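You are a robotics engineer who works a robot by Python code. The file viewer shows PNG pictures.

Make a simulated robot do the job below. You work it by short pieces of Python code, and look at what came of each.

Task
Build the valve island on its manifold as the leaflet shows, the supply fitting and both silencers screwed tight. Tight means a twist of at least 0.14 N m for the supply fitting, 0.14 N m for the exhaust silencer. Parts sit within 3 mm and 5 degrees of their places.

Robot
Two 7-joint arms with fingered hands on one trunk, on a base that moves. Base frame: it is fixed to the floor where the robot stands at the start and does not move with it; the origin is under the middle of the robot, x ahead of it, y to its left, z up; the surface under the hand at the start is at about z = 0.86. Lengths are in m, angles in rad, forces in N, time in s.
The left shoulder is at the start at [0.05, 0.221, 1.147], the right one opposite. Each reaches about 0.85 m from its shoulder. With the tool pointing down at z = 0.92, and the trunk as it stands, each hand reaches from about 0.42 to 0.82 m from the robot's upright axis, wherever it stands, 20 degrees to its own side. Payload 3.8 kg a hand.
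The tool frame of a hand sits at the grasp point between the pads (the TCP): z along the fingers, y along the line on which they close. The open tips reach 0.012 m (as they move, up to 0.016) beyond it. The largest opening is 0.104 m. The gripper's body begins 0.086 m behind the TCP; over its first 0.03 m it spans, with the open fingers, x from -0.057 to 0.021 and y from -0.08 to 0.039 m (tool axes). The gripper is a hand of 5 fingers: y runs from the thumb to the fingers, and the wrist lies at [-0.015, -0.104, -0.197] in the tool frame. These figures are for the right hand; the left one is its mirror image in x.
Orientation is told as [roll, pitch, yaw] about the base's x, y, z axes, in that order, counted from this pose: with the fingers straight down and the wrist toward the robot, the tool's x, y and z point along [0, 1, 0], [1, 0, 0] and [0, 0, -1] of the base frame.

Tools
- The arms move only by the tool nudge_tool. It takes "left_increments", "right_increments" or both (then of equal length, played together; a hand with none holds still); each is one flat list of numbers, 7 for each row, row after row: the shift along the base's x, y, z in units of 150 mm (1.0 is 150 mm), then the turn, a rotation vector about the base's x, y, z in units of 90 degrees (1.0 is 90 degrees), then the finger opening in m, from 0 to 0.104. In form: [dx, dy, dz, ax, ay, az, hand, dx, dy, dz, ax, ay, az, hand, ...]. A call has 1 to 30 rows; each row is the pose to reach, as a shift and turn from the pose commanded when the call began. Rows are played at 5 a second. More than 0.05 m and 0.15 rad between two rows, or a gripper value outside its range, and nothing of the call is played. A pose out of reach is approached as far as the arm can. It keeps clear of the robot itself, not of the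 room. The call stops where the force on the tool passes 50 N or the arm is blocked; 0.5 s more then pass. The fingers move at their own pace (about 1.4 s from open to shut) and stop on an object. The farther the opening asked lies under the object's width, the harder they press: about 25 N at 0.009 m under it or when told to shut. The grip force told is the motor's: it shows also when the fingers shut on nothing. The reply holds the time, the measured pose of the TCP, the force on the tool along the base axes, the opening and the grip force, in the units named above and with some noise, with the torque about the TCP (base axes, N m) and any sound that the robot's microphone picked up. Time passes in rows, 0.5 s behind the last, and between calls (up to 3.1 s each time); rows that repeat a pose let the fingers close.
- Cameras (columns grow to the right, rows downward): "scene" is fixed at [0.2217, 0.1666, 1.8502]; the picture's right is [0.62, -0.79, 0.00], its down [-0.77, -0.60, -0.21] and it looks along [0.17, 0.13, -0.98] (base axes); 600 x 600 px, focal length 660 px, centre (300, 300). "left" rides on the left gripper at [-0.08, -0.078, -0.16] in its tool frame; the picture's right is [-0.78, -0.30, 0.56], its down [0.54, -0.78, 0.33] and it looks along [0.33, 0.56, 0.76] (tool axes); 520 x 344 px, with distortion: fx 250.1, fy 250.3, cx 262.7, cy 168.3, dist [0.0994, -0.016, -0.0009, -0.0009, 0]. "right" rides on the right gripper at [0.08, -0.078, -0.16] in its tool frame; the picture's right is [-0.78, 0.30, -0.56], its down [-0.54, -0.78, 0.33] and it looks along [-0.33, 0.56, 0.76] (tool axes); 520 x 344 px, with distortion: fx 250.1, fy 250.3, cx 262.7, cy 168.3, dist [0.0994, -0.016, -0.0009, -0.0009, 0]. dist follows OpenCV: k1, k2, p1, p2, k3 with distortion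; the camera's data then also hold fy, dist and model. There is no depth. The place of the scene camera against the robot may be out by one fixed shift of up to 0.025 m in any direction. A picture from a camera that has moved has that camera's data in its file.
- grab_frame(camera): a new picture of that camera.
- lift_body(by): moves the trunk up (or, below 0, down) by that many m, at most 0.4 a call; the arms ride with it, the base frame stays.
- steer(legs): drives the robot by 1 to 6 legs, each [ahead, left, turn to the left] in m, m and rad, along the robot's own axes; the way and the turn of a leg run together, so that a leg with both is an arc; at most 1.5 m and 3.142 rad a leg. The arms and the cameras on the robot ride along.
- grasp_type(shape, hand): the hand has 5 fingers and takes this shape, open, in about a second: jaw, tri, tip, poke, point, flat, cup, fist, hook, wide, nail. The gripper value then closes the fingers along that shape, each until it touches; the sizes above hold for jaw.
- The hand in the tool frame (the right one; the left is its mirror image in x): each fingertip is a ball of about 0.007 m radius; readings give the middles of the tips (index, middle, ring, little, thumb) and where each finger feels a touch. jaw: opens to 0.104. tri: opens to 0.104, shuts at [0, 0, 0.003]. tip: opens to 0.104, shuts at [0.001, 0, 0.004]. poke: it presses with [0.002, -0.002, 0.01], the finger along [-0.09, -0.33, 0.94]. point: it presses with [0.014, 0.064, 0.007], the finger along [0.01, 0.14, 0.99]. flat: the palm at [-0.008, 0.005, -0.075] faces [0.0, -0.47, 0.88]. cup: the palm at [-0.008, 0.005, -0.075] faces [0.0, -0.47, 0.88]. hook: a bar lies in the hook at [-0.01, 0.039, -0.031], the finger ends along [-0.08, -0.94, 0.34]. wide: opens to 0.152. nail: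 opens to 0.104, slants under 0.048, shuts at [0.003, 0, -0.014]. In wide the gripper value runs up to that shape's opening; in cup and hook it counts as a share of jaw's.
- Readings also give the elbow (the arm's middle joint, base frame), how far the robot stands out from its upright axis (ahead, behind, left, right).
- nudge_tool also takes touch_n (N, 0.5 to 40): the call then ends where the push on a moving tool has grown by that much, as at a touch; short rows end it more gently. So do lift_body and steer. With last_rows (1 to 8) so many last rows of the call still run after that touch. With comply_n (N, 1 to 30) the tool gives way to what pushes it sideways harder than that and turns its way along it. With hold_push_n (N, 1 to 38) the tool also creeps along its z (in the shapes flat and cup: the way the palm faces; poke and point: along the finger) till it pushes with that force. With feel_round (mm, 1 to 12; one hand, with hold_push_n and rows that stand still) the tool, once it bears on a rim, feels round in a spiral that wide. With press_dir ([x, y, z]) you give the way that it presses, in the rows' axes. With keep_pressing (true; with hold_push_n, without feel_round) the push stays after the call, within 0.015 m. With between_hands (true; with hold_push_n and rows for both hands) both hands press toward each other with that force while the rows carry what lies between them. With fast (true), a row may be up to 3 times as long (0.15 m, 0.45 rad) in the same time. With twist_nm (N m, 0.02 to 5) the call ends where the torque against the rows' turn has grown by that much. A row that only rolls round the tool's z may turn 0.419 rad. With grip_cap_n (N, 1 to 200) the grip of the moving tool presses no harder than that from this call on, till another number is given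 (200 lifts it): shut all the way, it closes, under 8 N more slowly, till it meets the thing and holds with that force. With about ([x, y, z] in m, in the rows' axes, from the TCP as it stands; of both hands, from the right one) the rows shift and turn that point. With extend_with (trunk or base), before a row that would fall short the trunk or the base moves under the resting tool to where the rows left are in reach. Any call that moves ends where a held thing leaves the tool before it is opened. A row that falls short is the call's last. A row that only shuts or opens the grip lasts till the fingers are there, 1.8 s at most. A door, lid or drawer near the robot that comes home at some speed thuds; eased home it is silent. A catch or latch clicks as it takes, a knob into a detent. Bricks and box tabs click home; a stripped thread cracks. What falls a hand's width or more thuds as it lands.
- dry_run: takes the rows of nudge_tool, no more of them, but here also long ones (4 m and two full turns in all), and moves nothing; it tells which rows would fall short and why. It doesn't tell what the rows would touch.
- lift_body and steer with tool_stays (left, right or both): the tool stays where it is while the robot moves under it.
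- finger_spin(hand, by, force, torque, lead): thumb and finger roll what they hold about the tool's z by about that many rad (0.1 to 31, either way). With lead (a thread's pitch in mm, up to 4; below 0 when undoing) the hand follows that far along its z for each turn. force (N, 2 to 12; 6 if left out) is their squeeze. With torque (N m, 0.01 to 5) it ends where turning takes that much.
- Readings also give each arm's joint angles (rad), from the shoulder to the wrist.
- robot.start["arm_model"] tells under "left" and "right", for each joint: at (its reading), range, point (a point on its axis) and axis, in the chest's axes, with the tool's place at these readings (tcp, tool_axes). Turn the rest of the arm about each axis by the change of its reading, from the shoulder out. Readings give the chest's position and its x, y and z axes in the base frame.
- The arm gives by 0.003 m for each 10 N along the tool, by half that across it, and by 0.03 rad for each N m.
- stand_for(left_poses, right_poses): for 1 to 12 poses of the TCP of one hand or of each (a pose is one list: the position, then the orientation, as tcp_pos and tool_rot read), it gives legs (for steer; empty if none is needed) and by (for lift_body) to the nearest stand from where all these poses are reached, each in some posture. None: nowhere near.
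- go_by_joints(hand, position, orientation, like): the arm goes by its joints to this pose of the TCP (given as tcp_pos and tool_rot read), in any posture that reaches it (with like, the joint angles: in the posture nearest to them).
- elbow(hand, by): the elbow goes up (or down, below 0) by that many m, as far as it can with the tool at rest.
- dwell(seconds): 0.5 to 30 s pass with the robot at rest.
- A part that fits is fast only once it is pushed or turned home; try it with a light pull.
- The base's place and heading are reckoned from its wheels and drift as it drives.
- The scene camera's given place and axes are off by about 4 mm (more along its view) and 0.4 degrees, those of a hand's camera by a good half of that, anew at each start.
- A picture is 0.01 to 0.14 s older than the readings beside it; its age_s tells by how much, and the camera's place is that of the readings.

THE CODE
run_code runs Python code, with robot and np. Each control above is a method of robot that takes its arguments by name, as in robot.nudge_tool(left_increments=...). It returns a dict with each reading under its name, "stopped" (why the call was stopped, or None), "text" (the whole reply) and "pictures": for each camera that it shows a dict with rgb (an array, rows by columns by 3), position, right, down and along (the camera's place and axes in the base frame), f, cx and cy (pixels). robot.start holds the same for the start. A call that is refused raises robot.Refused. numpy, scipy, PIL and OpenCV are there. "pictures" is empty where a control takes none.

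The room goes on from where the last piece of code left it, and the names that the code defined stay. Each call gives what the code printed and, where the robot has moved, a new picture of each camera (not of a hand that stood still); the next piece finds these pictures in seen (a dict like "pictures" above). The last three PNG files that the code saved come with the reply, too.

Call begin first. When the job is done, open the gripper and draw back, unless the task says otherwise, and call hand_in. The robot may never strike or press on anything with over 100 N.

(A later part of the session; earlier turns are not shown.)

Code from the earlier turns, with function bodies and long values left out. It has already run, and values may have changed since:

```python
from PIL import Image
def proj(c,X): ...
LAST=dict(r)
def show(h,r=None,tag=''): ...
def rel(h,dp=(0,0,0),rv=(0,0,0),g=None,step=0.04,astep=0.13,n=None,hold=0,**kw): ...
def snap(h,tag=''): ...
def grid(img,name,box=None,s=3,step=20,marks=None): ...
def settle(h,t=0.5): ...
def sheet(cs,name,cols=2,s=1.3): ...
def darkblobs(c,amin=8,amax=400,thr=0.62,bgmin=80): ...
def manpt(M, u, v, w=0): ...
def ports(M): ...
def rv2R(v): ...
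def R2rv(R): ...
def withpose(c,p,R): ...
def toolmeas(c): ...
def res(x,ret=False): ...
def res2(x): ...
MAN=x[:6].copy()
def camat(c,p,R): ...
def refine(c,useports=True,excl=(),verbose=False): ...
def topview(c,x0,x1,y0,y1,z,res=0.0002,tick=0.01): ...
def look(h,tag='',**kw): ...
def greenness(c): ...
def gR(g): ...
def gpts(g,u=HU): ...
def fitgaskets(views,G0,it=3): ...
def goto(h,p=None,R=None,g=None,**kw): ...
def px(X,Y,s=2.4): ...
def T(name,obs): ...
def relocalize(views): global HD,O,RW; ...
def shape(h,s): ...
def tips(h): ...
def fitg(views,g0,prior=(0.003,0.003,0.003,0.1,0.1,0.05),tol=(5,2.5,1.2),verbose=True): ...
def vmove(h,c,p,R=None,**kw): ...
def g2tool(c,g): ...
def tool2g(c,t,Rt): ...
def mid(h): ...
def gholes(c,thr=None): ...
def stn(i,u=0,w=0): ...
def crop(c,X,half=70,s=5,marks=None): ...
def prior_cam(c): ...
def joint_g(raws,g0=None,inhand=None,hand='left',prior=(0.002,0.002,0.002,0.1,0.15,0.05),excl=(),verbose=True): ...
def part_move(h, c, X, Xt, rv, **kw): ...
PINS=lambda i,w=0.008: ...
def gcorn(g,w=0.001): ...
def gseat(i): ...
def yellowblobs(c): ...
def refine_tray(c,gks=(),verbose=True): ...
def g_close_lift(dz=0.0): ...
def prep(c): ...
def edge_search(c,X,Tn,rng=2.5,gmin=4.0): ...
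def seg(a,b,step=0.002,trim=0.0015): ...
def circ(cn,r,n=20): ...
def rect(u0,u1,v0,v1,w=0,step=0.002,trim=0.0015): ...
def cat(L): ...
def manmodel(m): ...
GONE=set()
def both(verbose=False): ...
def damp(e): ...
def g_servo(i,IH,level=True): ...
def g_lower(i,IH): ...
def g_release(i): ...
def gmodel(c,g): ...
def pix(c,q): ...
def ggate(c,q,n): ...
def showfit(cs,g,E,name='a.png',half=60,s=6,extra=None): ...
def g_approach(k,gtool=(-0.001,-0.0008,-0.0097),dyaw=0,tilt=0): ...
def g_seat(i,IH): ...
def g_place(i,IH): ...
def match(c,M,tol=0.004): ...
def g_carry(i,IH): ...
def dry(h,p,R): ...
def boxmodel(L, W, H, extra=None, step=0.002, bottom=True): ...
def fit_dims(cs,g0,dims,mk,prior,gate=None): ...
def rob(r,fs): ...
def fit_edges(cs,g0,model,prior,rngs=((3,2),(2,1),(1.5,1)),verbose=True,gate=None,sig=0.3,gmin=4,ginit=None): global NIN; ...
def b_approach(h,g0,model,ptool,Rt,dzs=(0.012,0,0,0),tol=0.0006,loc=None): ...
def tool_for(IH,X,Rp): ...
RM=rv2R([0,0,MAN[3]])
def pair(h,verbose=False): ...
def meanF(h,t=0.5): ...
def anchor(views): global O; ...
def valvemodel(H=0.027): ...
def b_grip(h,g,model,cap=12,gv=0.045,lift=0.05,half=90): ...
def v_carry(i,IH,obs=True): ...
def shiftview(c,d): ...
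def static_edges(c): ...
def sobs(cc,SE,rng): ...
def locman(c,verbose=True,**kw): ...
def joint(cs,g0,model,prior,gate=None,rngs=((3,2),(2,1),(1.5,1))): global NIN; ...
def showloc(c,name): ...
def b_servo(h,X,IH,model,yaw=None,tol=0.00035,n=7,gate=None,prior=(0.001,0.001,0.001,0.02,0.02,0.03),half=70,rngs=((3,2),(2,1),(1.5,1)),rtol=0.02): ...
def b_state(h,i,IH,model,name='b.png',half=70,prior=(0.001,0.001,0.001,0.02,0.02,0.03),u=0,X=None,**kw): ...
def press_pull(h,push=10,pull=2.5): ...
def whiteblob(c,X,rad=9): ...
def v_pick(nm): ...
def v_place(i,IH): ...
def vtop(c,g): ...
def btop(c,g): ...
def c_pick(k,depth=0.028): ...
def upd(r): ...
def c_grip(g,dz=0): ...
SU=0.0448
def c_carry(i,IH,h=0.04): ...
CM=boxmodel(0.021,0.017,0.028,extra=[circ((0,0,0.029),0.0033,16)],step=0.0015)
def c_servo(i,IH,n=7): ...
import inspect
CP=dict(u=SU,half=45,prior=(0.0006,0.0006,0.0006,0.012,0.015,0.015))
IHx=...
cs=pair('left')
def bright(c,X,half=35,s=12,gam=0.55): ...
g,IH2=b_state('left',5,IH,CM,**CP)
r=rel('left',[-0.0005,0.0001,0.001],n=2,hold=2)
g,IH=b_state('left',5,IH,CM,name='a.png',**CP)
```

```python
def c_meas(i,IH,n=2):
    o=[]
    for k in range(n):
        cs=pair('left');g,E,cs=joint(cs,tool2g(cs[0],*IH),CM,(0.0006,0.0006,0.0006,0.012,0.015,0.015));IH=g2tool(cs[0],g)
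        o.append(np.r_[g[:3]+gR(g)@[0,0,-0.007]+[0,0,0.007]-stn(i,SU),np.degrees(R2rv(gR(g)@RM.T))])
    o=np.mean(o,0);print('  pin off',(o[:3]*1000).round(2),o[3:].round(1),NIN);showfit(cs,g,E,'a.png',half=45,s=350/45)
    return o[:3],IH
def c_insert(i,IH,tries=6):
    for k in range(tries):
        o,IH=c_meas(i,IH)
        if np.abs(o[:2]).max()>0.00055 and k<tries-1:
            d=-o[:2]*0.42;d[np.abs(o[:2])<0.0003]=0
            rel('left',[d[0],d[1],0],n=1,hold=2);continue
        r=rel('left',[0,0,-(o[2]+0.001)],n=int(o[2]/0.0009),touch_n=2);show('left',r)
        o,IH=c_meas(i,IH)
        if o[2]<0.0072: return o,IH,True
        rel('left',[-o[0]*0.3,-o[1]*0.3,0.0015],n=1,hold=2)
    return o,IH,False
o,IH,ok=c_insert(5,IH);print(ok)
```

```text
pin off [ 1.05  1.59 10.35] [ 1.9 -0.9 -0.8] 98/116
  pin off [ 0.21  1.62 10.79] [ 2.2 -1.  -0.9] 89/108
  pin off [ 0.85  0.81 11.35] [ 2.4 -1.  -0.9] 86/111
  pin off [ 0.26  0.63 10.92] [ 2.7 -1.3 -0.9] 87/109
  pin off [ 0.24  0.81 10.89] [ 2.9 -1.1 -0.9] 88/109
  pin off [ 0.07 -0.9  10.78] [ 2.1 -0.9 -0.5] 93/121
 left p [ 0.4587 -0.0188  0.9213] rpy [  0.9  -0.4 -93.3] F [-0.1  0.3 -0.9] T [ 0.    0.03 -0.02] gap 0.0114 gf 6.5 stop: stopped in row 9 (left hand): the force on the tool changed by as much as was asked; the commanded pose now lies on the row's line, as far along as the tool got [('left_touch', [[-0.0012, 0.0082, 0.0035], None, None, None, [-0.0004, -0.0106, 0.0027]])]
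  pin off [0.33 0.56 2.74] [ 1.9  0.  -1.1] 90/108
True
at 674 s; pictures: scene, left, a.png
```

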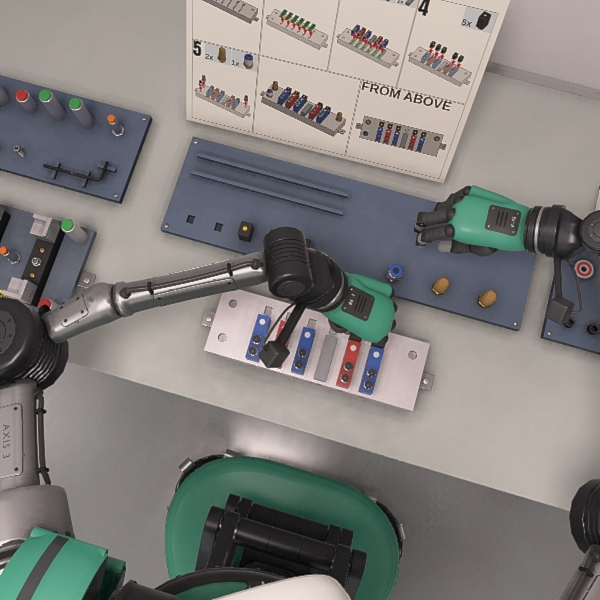

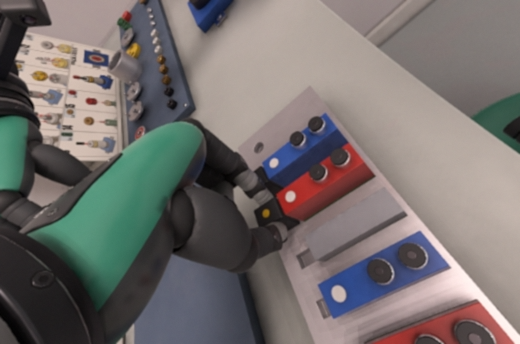

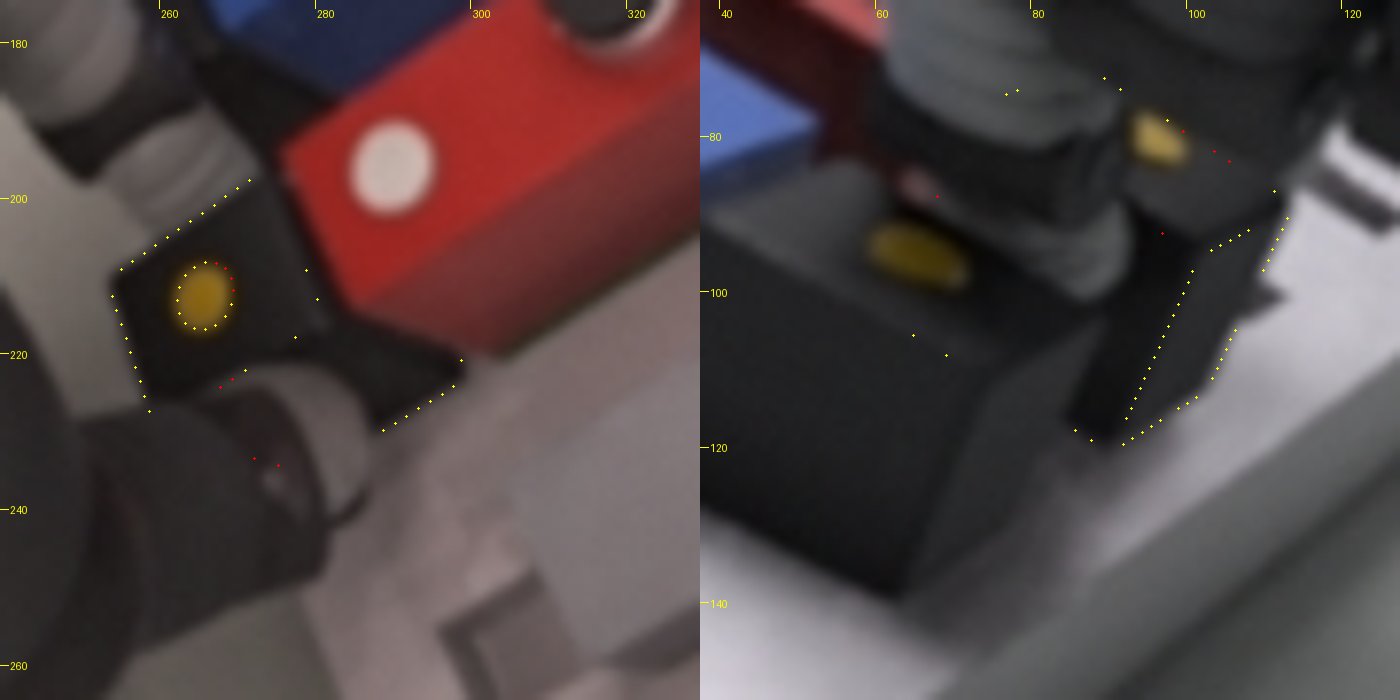

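```python
r=rel('left',[0,0,-0.005],n=6,touch_n=7);show('left',r)
o,IH=c_meas(5,IH);print(meanF('left'),LAST.get('left_touch'))
```

```text
left p [ 0.4597 -0.0205  0.9206] rpy [  0.9  -0.7 -93.3] F [-0.8  2.5  5.6] T [-0.1   0.01 -0.01] gap 0.0115 gf 7.7 stop: None [('left_touch', [[-0.0004, 0.0119, 0.002], None, None, None, [0.0005, -0.0111, 0.003]])]
  pin off [0.16 0.5  1.01] [ 1.3  0.5 -1.3] 85/98
[-0.962   3.4878  5.25  ] [[-0.0009, 0.0134, 0.0023], None, None, None, [0.0003, -0.0111, 0.0028]]
at 676 s; pictures: scene, a.png
```

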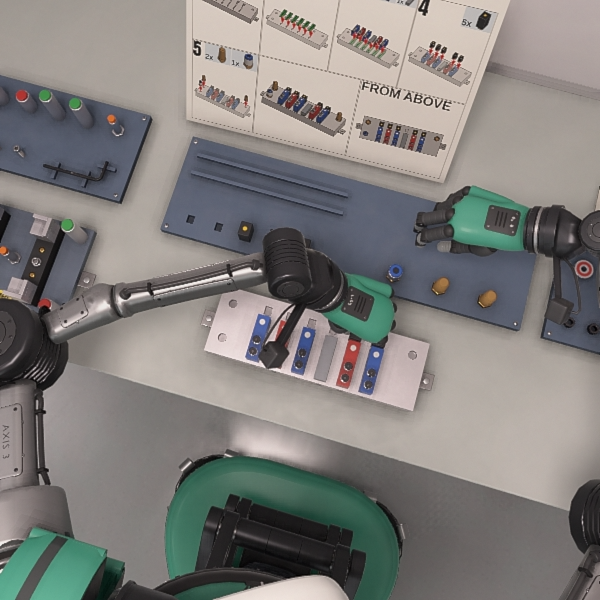

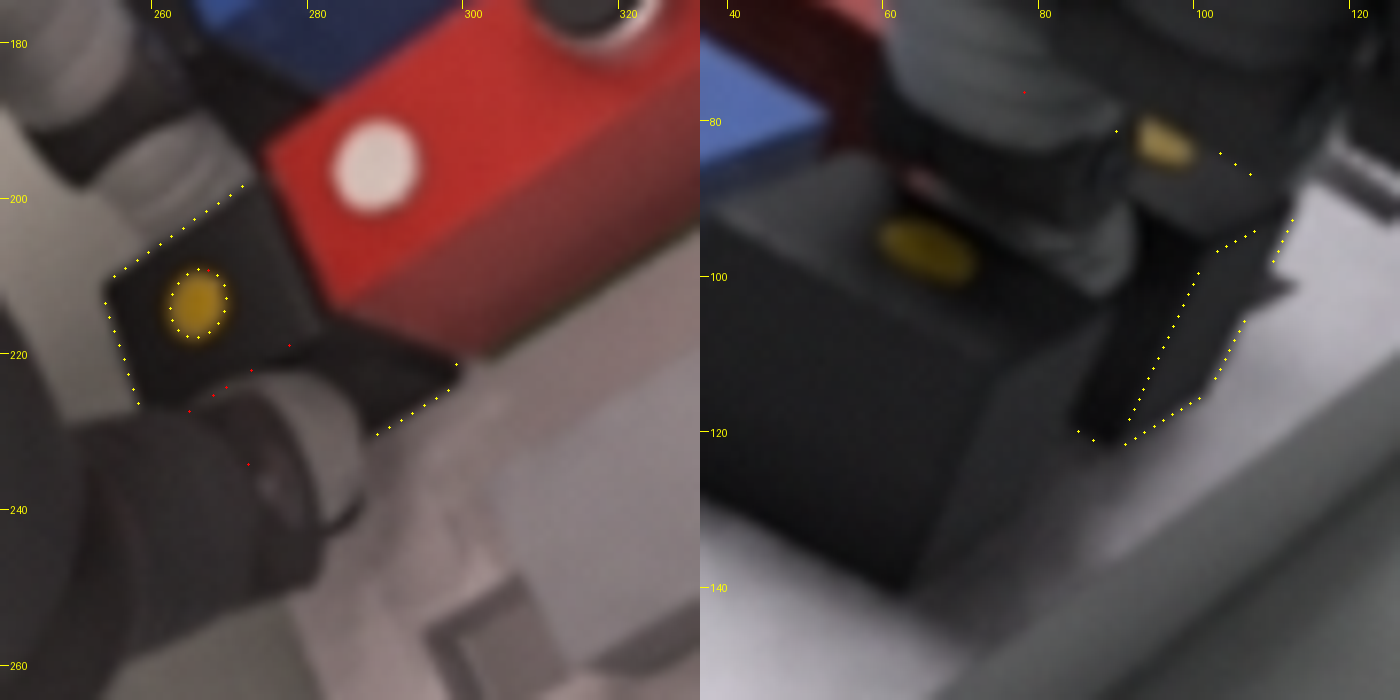

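```python
r=rel('left',[0,0,0.004],n=2,hold=1);show('left',r)
r=rel('left',[0,0,0.001],g=0.019,n=1,hold=3);show('left',r)
r=rel('left',[0,0,0.02],n=5,hold=1);show('left',r)
def c_look(i,name='b.png'):
    cs=both(True);g,E,cs=joint(cs,np.r_[stn(i,SU,0.001),MAN[3],0,0],CM,(0.001,0.001,0.001,0.02,0.03,0.03))
    print('plug',i,((g[:3]-stn(i,SU))*1000).round(2),np.degrees(R2rv(gR(g)@RM.T)).round(1),NIN);showfit(cs,g,E,name,half=45,s=350/45);return cs,g
GONE.add(5)
cs,g=c_look(5)
```

```text
left p [ 0.4598 -0.0202  0.9209] rpy [  1.   -0.5 -93.3] F [-0.7  0.1  0. ] T [-0.01  0.03 -0.02] gap 0.0115 gf 7.3 stop: None [('left_touch', [[-0.0016, 0.01, 0.0025], None, None, None, [-0.0002, -0.0112, 0.0025]])]
 left p [ 0.4594 -0.0185  0.9221] rpy [  1.   -0.5 -93.3] F [0.7 3.9 1.3] T [ 0.01 -0.01  0.05] gap 0.0215 gf 5.1 stop: None [('left_touch', [[-0.0011, 0.0228, -0.0002], None, None, None, None])]
 left p [ 0.4602 -0.0209  0.9402] rpy [  1.   -0.5 -93.3] F [-0.3  0.8 -1.2] T [ 0.01 -0.03 -0.01] gap 0.0203 gf 0.0 stop: stopped in row 6 (left hand): the held thing left the tool; the commanded pose is now the measured one []
left edges 271 / 316 shift [-0.   0.2  1.1 -0.   0.6 -1.6]
right edges 127 / 165 shift [ 0.5 -0.9 -0.3 -0.3 -1.4  0.8]
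plug 5 [ 0.02 -0.03  1.42] [ 0.4 -0.3  1.4] 82/127
at 680 s; pictures: scene, left, b.png
```

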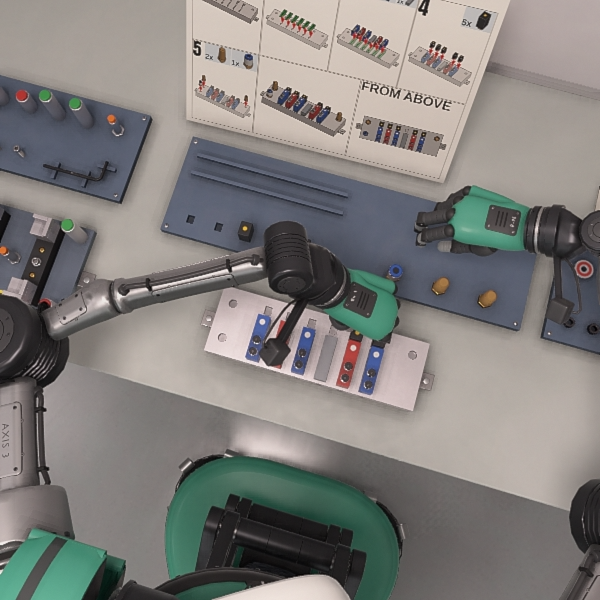

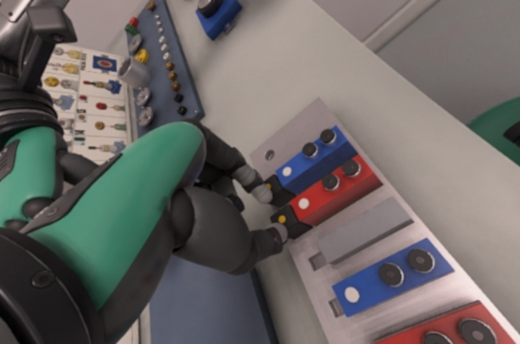

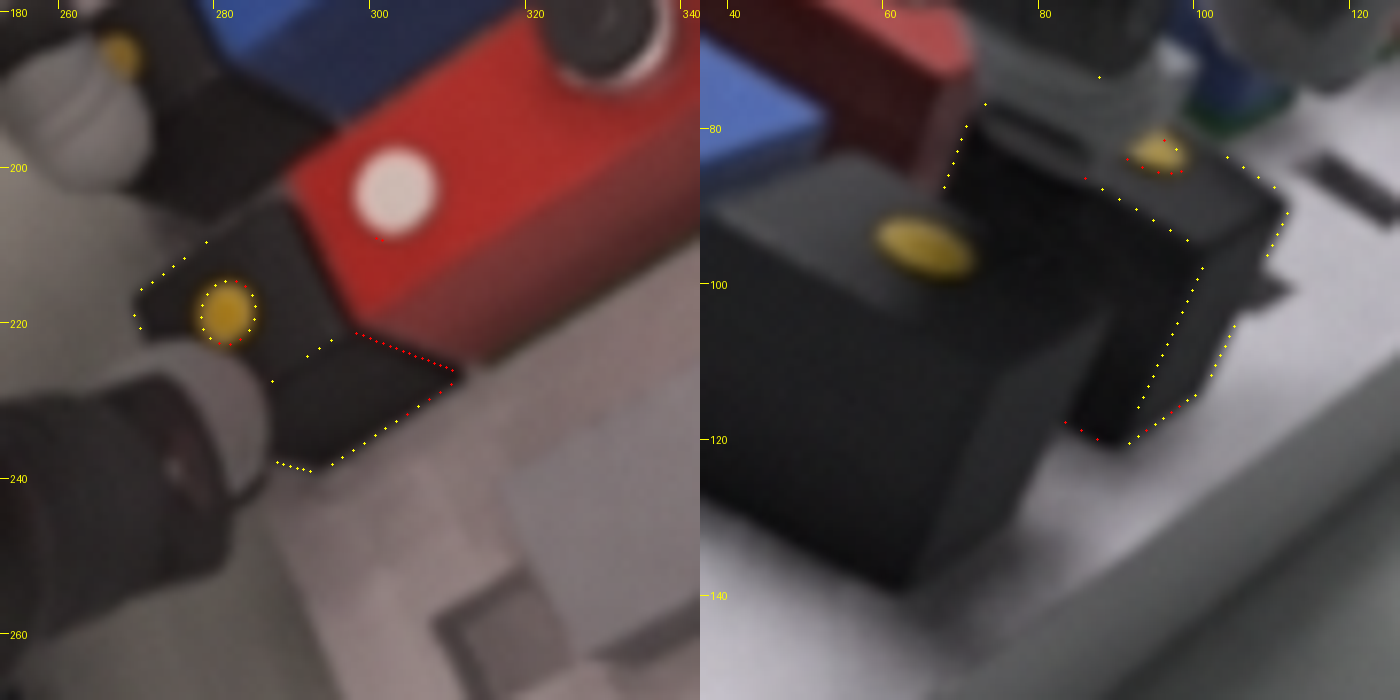

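```python
def c_press(i):
    r=rel('left',[0,0,0.002],g=0.0,n=1,hold=2,grip_cap_n=7)
    c=locman(snap('left'),False);t=tips('left');m=(t[0]+t[4])/2
    d=stn(i,SU)-(c['tp']+c['tR']@m);print('tips',t[[0,4]],'d',d)
    if np.abs(d[:2]).max()>0.001: rel('left',np.r_[damp(d[:2]),0],n=1,hold=2)
    r=rel('left',[0,0,-0.02],n=20,touch_n=7);show('left',r);h=[r.get('heard')]
    r=rel('left',n=1,hold=5,hold_push_n=10);show('left',r);h.append(r.get('heard'));print(meanF('left'))
    r=rel('left',[0,0,0.015],n=3,hold=1);h.append(r.get('heard'))
    return h
print(c_press(5))
cs,g=c_look(5)
```

```text
tips [[-0.0006  0.0068  0.0051]
 [ 0.     -0.0071  0.0029]] d [-0.      0.0025 -0.047 ]
 left p [ 0.4596 -0.0187  0.9343] rpy [  1.   -0.5 -93.3] F [0.1 0.4 1.7] T [ 0.03 -0.01 -0.02] gap 0.0 gf 6.0 stop: stopped in row 14 (left hand): the force on the tool changed by as much as was asked; the commanded pose now lies on the row's line, as far along as the tool got [('heard', 'snap')]
 left p [ 0.4578 -0.0192  0.9332] rpy [  1.1  -0.4 -93.3] F [0.1 1.  8.8] T [0.06 0.01 0.  ] gap 0.0 gf 7.2 stop: None [('left_touch', [None, None, None, None, [-0.0012, -0.0051, 0.0089]])]
[0.2587 1.1568 8.85  ]
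['snap', None, None]
left edges 272 / 326 shift [ 0.4  0.8 -0.2 -0.2 -0.1 -1.1]
right edges 155 / 191 shift [ 0.3  0.1 -0.6 -0.4 -0.4  0.7]
plug 5 [0.13 0.05 1.31] [0.2 0.  1.1] 99/125
at 689 s; pictures: scene, left, b.png
```

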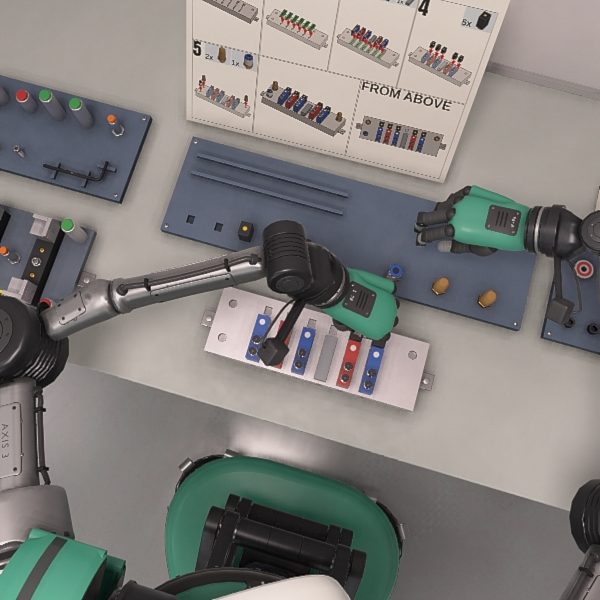

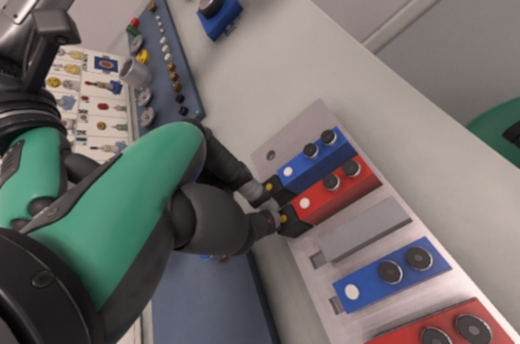

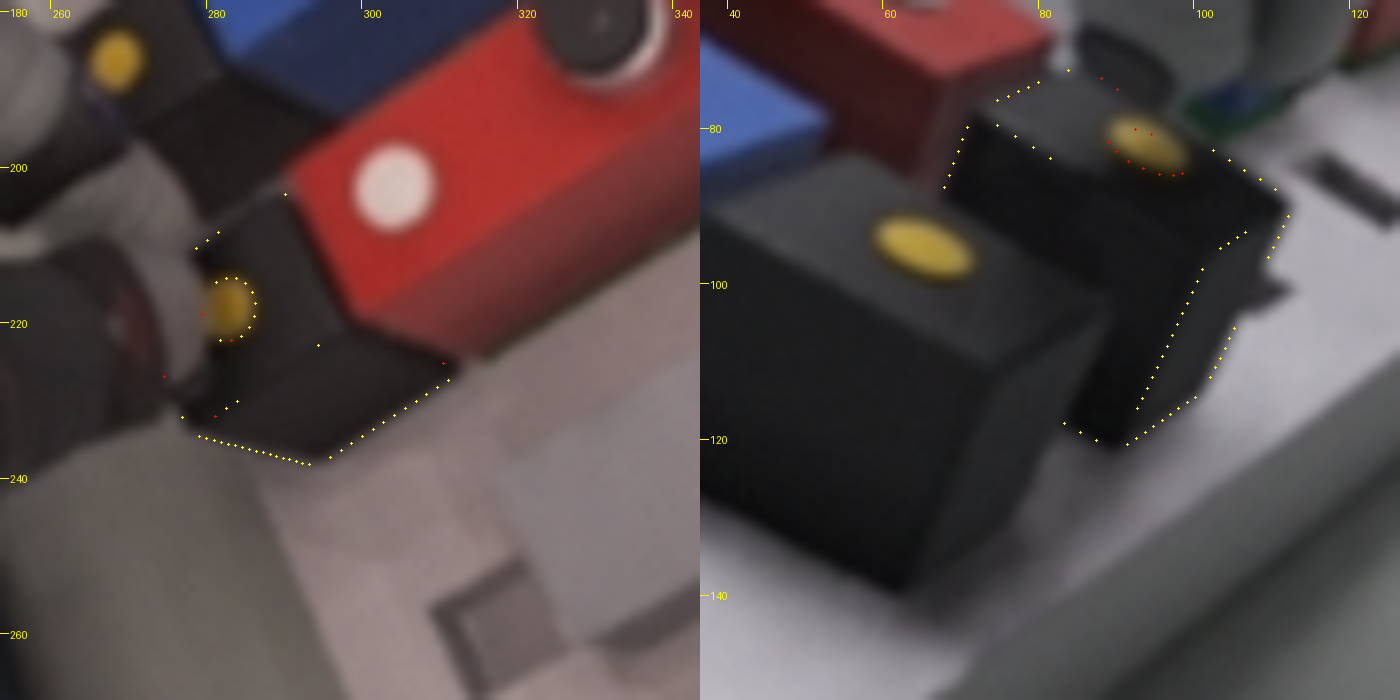

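```python
g,t=c_pick(2)
if np.abs(t[:2]-[0.0002,-0.0004]).max()<0.0012 and abs(t[2]-0.028)<0.0012:
    IH,ok=c_grip(g,-0.0005);print(ok)
    if ok:
        LEDOK=[3,4]
        c_carry(3,IH,0.035)
        IH,e,g=c_servo(3,IH,n=4)
        show('left');print(LAST.get('left_touch'))
```

```text
in tool [-0.1  3.1 55.6] 87 1.1
in tool [-0.3 -0.2 42.1] 65 0.7
in tool [-0.4 -0.3 31.2] 80 -0.4
in tool [ 0.2 -0.4 29.2] 74 -0.6
in tool [ 0.5 -0.9 29.2] 87 -0.1
fit [566.26 180.92 875.01] [-0.47  0.05  0.17] n [93] in 84 sd [0.11 0.11 0.15] [0.52 0.08 0.08]
in tool [-0.9 -0.5 27.4]
in tool [-0.1657  0.8656 27.1074]
 left p [0.5663 0.1814 0.9023] rpy [  0.1  -0.2 -90.5] F [-0.5 -0.9  0. ] T [-0.02  0.01  0.02] gap 0.0143 gf 6.6 stop: None [('left_touch', [[-0.0006, 0.0077, 0.0041], None, None, None, [0.0006, -0.0112, 0.0022]])]
 left p [0.5672 0.1791 0.9153] rpy [  0.1  -0.2 -90.5] F [-0.3  0.7  0.6] T [-0.02 -0.01  0.01] gap 0.0143 gf 6.7 stop: None [('left_touch', [[-0.0008, 0.0073, 0.0044], None, None, None, [-0.0007, -0.0111, 0.0015]])]
 left p [0.5661 0.1795 0.9455] rpy [  0.1  -0.2 -90.5] F [ 0.2 -0.5  0.5] T [ 0.   -0.02  0.  ] gap 0.0143 gf 7.1 stop: None [('left_touch', [[-0.0013, 0.0067, 0.0043], None, None, None, [0.0, -0.0108, 0.0017]])]
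fit [566.75 180.46 918.82] [-0.13  0.85  0.77] n [90] in 70 sd [0.25 0.28 0.58] [0.58 0.48 0.42]
[-0.5956 -0.9496 27.1628]
True
 left p [0.4622 0.0467 0.9562] rpy [  1.1  -0.7 -90.5] F [ 0.4  0.  -0.1] T [-0.02 -0.02  0.  ] gap 0.0143 gf 7.5 stop: None [('left_touch', [[-0.0002, 0.0066, 0.0046], None, None, None, [0.0, -0.0105, 0.002]])]
[1.429, 0.792, -1.199, 1.838, 1.77, -1.22, -0.62] [1.407, 0.452, -1.154, 0.998, 2.194, -1.194, -1.265]
left edges 410 / 458 shift [-0.2  0.4 -0.  -0.8  0.1  0.5]
right edges 166 / 226 shift [-0.7 -0.1  0.1  1.   0.7  0.3]
  err [ -2.98  -1.   -25.04] [-0.14  0.84 -1.94] 131/151 inhand [-0.5 -1.2 27. ]
  err [-1.03 -0.18 -1.13] [-0.26  0.57  0.38] 111/130 inhand [-0.1 -1.3 27. ]
  err [-0.96  0.01 -0.86] [-0.39  0.46  0.68] 111/130 inhand [-0.1 -1.3 26.9]
  err [-0.26  0.4  -0.22] [-0.26  0.43  0.36] 107/128 inhand [-0.1 -1.3 27. ]
 left p [0.4587 0.0451 0.9295] rpy [  0.7  -0.9 -91.2] F [-0.2  0.6 -0.2] T [ 0.01 -0.05 -0.02] gap 0.0143 gf 7.0 stop: None 
[[-0.0013, 0.0072, 0.0047], None, None, None, [-0.0007, -0.0109, 0.0019]]
at 712 s; pictures: scene, right, left, a.png
```

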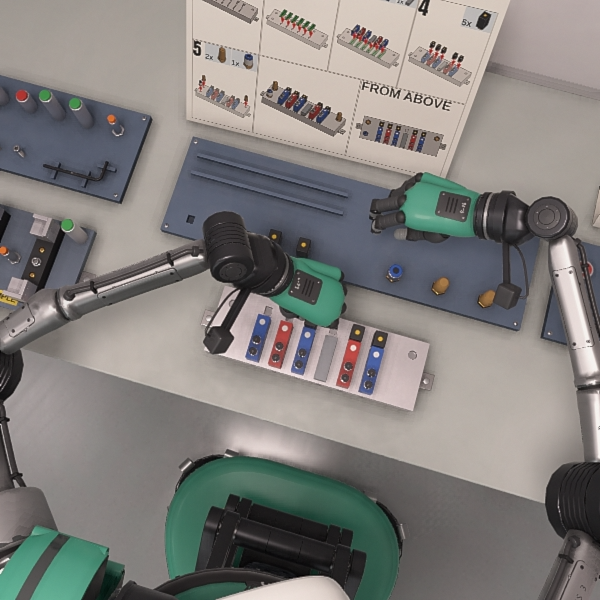

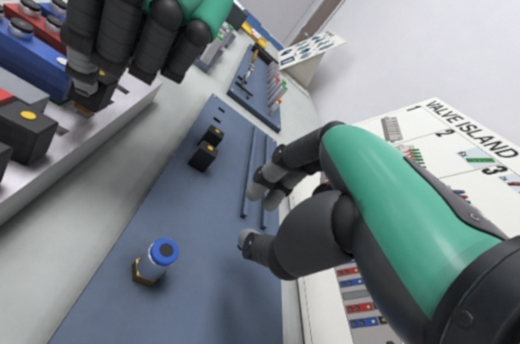

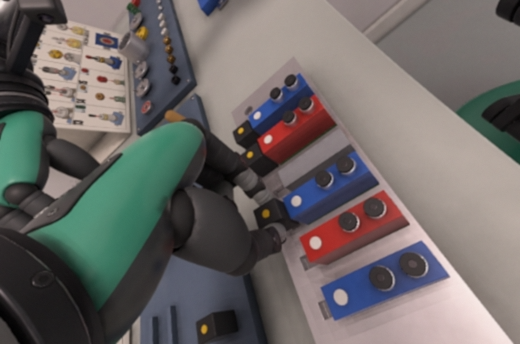

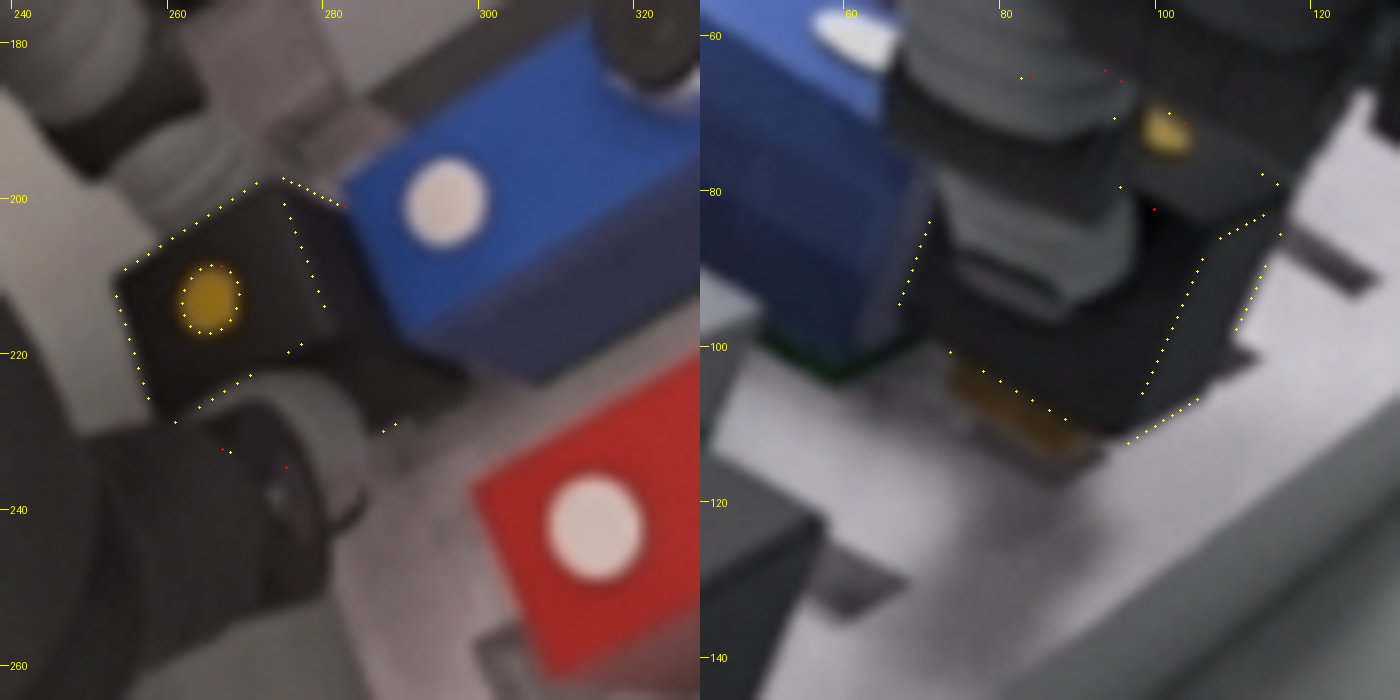

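```python
o,IH,ok=c_insert(3,IH);print(ok)
if ok:
    r=rel('left',[0,0,-0.005],n=5,touch_n=7);show('left',r)
    ok=press_pull('left',push=9);print(ok)
    o,IH=c_meas(3,IH)
```

```text
pin off [ 0.34 -0.37 11.79] [ 0.2 -0.5 -0.5] 104/128
 left p [0.4591 0.0461 0.9198] rpy [  0.7  -0.9 -91.2] F [-0.1 -0.2  1.5] T [-0.02 -0.01  0.  ] gap 0.0152 gf 7.1 stop: stopped in row 13 (left hand): the force on the tool changed by as much as was asked; the commanded pose now lies on the row's line, as far along as the tool got [('left_touch', [[-0.0006, 0.0079, 0.0042], None, None, None, [-0.0012, -0.0102, 0.0021]])]
  pin off [ 0.31 -0.13  0.61] [1.4 0.5 0.7] 108/127
True
 left p [0.4595 0.0468 0.9185] rpy [  0.9  -0.9 -91.2] F [-0.9  0.2  8.1] T [0.04 0.01 0.01] gap 0.0152 gf 6.8 stop: None [('left_touch', [[-0.0009, 0.0072, 0.0054], None, None, None, [0.0006, -0.011, 0.0027]]), ('heard', 'snap')]
push [-0.6  1.   9.3] [0.459  0.0459 0.9159] None
pull [-0.7 -1.8 -4.2] [0.4588 0.0468 0.9193] None 5
True
  pin off [0.07 0.4  0.83] [1.7 0.7 1.2] 111/120
at 725 s; pictures: scene, left, a.png
```

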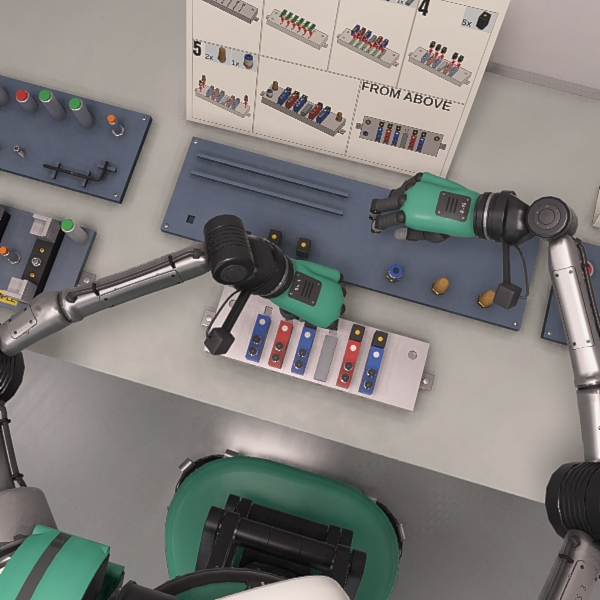

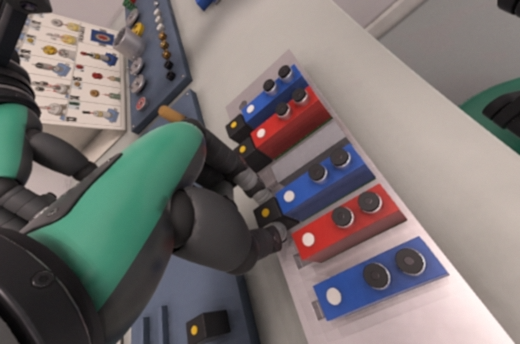

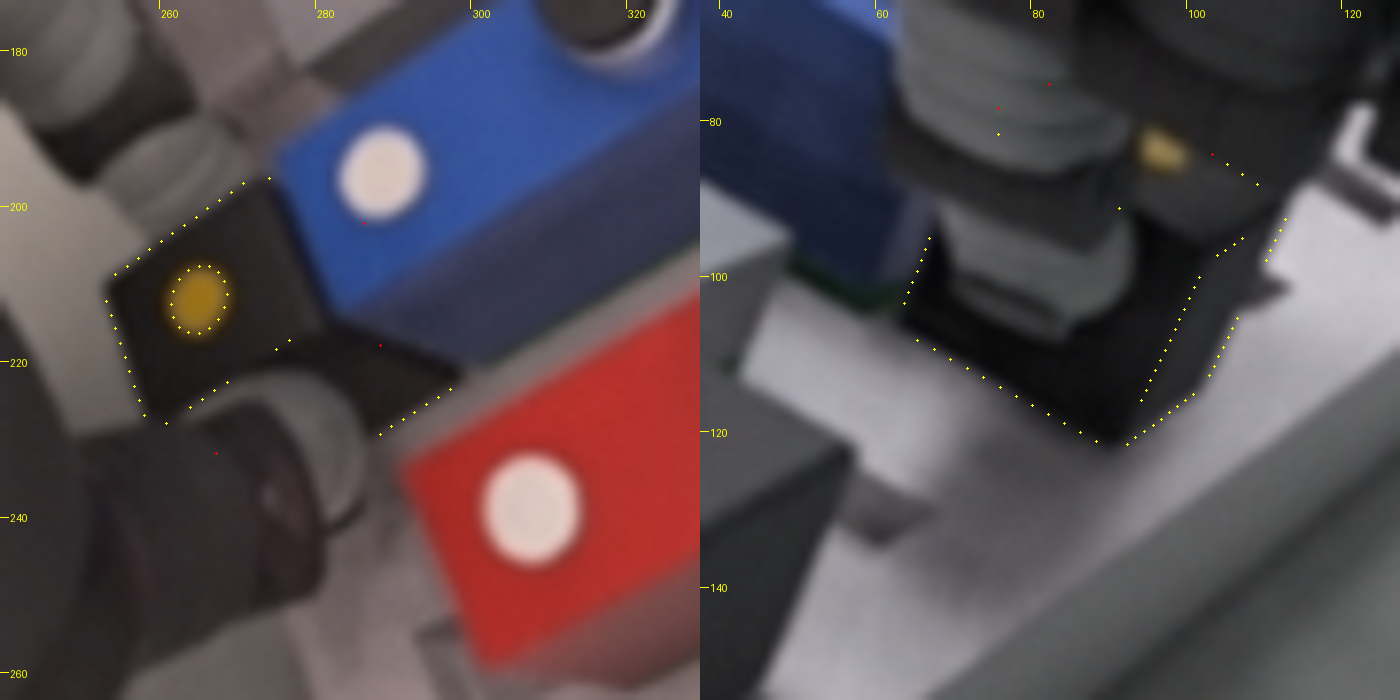

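```python
r=rel('left',g=0.024,n=1,hold=2);show('left',r)
r=rel('left',[0,0,0.05],n=6,touch_n=5);show('left',r)
GONE.add(3)
rel('right',[0,-0.08,0.0])
g,t=c_pick(3)
```

```text
left p [0.4582 0.0464 0.9194] rpy [  0.7  -0.7 -91.3] F [-0.1 -0.7  0. ] T [ 0.01 -0.03  0.03] gap 0.0248 gf 0.1 stop: None []
 left p [0.4587 0.0469 0.9701] rpy [  0.7  -0.7 -91.3] F [ 0.9 -0.1  1.1] T [ 0.01 -0.01  0.01] gap 0.0248 gf 0.0 stop: None []
in tool [-0.1 -0.2 55.2] 69 2.0
in tool [-1.  -0.3 44.1] 71 2.2
in tool [-1.4 -0.5 31.3] 76 0.4
in tool [ 0.8  0.6 29.4] 71 -0.1
in tool [ 0.4 -0.5 29.3] 75 0.1
fit [565.36 135.07 875.01] [0.05 0.03 0.17] n [87] in 78 sd [0.11 0.12 0.15] [0.55 0.08 0.08]
in tool [ 0.8  0.3 27.3]
at 738 s; pictures: scene, right, left, a.png
```

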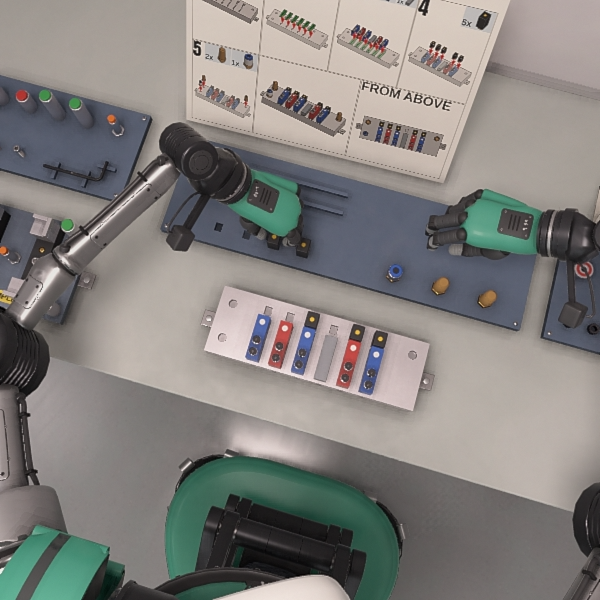

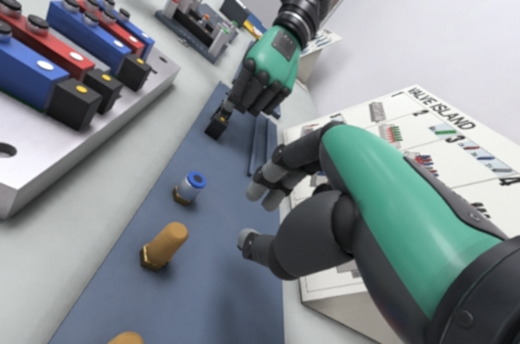

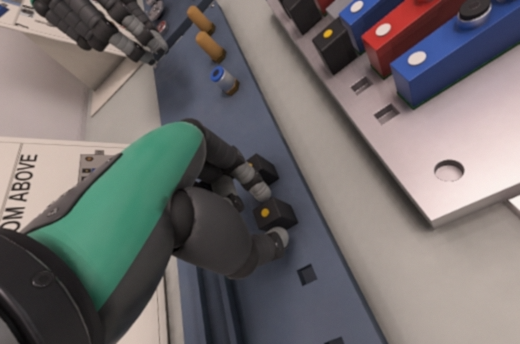

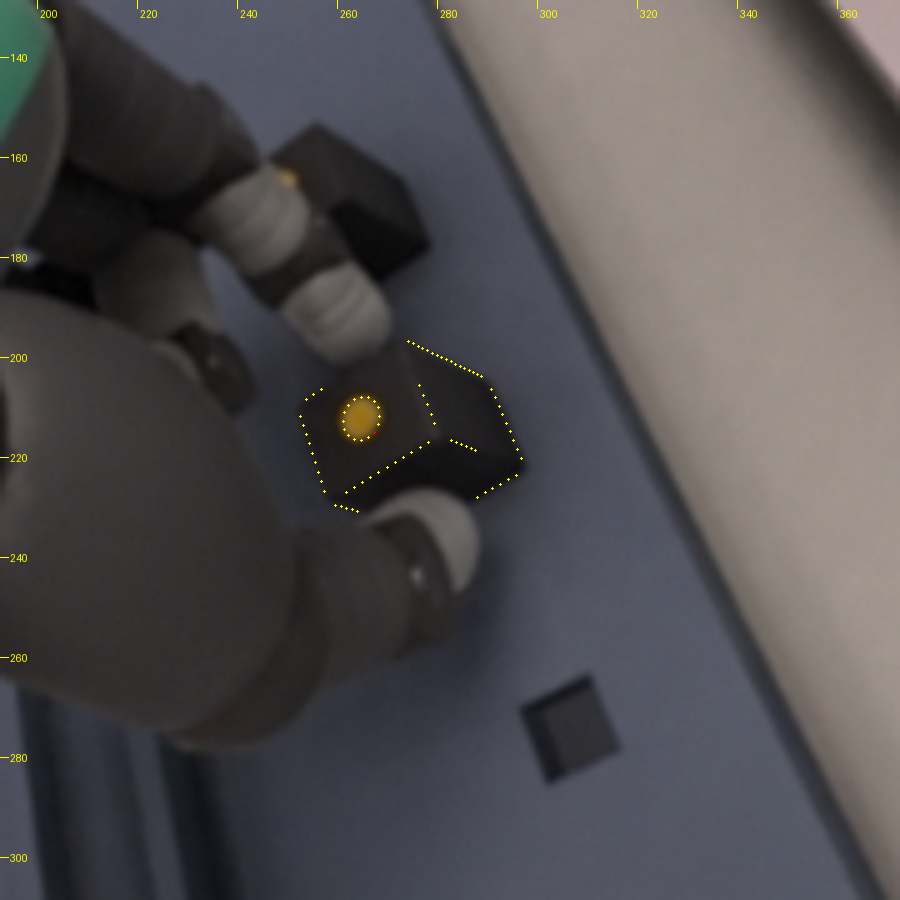

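```python
IH,ok=c_grip(g,0);print(ok)
if ok:
    LEDOK=[4]
    c_carry(2,IH,0.035)
    IH,e,g=c_servo(2,IH,n=4)
    show('left');print(LAST.get('left_touch'))
```

```text
in tool [ 0.8041  0.2781 27.3217]
 left p [0.5641 0.1356 0.9018] rpy [ -0.5   0.1 -90.4] F [ 1.  -0.1  0. ] T [-0.01  0.01  0.02] gap 0.0144 gf 6.8 stop: None [('left_touch', [[-0.001, 0.0093, 0.0042], None, None, None, [0.0005, -0.009, 0.0034]])]
 left p [0.567  0.1361 0.9162] rpy [ -0.5   0.1 -90.4] F [-0.6 -0.1 -0.5] T [-0.01  0.02 -0.03] gap 0.0144 gf 7.4 stop: None [('left_touch', [[-0.0006, 0.0084, 0.0036], None, None, None, [0.0005, -0.0092, 0.0032]])]
 left p [0.5666 0.1345 0.9458] rpy [ -0.3   0.  -90.3] F [ 0.6 -1.   0. ] T [-0.02  0.03  0.  ] gap 0.0144 gf 7.1 stop: None [('left_touch', [[-0.0008, 0.0092, 0.004], None, None, None, [0.0002, -0.0091, 0.0034]])]
fit [565.43 136.08 919.06] [-0.47  0.89  3.54] n [89] in 68 sd [0.24 0.29 0.58] [0.61 0.5  0.46]
[ 0.0705 -0.9819 27.3575]
True
 left p [0.4603 0.0821 0.9511] rpy [  0.2  -3.6 -89.9] F [0.6 0.9 0.4] T [-0.02 -0.02  0.  ] gap 0.0142 gf 6.4 stop: None [('left_touch', [[-0.0009, 0.0092, 0.0044], None, None, None, [-0.0008, -0.0092, 0.0032]])]
[1.361, 0.902, -1.15, 1.855, 1.848, -1.208, -0.724] [1.408, 0.387, -1.164, 0.983, 2.171, -1.152, -1.241]
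left edges 390 / 469 shift [-0.1 -0.5  0.9 -0.9 -0.6 -1.9]
right edges 145 / 187 shift [ 0.4  0.1 -0.7  0.3 -0.6 -0.7]
  err [ -1.09  -0.65 -21.56] [ 0.34 -0.46 -1.46] 113/143 inhand [ 0.2 -0.9 27.9]
  err [-1.   -1.39 -0.75] [ 0.01 -0.28 -1.09] 100/120 inhand [ 0.2 -1.3 27.8]
  err [-0.48 -0.27 -1.46] [ 0.09 -0.27 -0.14] 99/118 inhand [ 0.2 -1.2 27.7]
  err [-0.44 -0.06 -1.54] [ 0.25 -0.12 -0.12] 99/118 inhand [ 0.2 -1.1 27.7]
 left p [0.4587 0.0814 0.9316] rpy [  0.3  -3.7 -91.8] F [ 0.6  0.6 -0.4] T [ 0.01  0.04 -0.02] gap 0.0142 gf 6.2 stop: None 
[[-0.0004, 0.0083, 0.0047], None, None, None, [-0.0006, -0.0086, 0.0027]]
at 751 s; pictures: scene, right, left, a.png
```

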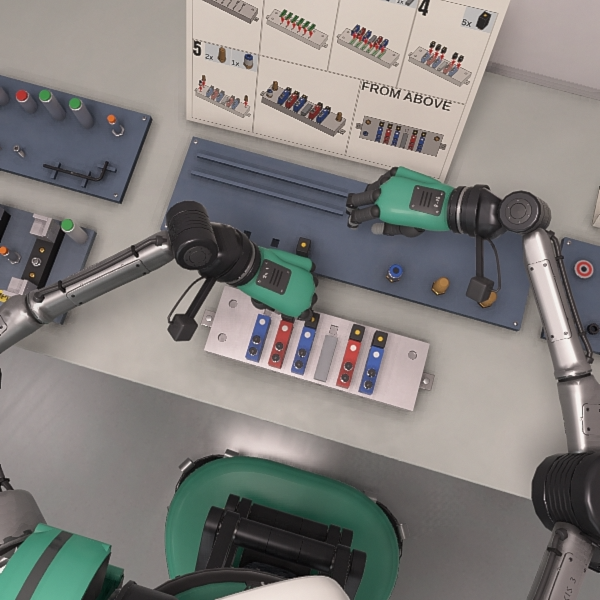

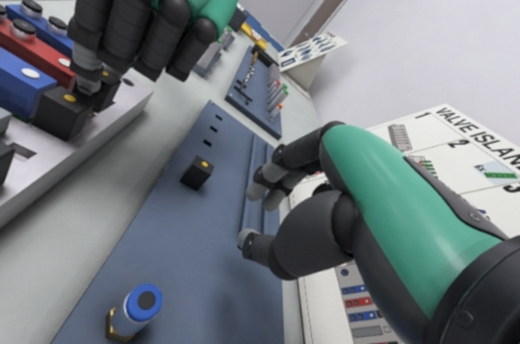

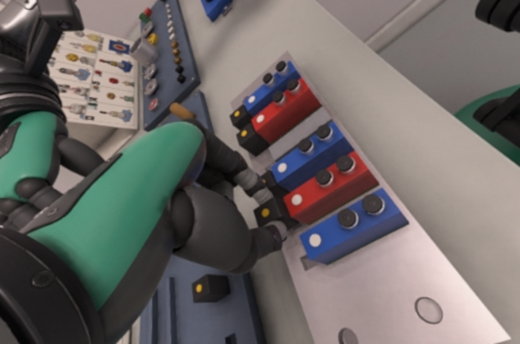

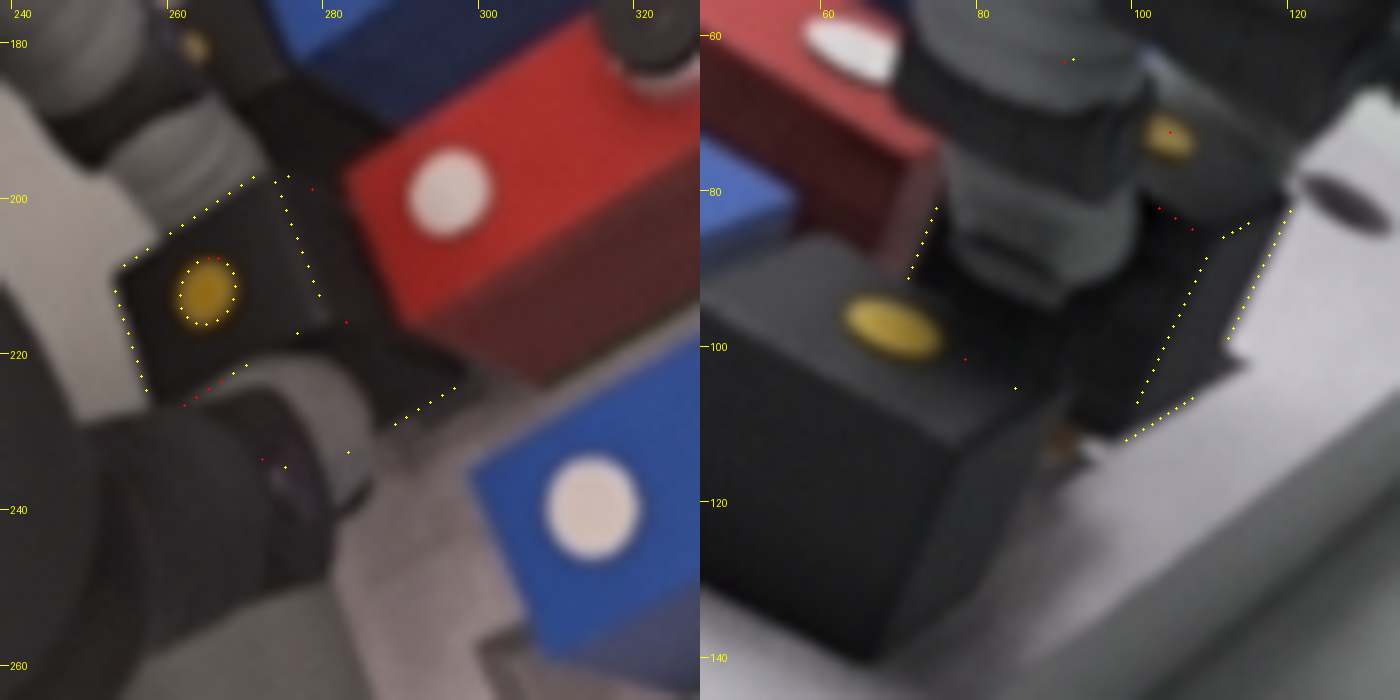

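```python
o,IH,ok=c_insert(2,IH);print(ok,meanF('left'),LAST.get('left_touch'))
```

```text
pin off [ 0.55 -0.01 13.32] [-0.7 -0.3  0.1] 104/125
  pin off [ 0.01 -0.28 12.86] [-0.8 -0.6  0.2] 102/121
 left p [0.457  0.0806 0.9205] rpy [  0.3  -3.6 -91.8] F [0.3 1.4 1.2] T [ 0.02 -0.01 -0.01] gap 0.0142 gf 7.4 stop: stopped in row 14 (left hand): the force on the tool changed by as much as was asked; the commanded pose now lies on the row's line, as far along as the tool got [('left_touch', [[-0.001, 0.0089, 0.004], None, None, None, [-0.0013, -0.0093, 0.0026]])]
  pin off [0.01 0.37 1.55] [ 0.4 -0.4  0.3] 90/113
True [0.8748 0.436  1.21  ] [[-0.0009, 0.0092, 0.0039], None, None, None, [-0.0001, -0.0082, 0.0036]]
at 755 s; pictures: scene, left, a.png
```

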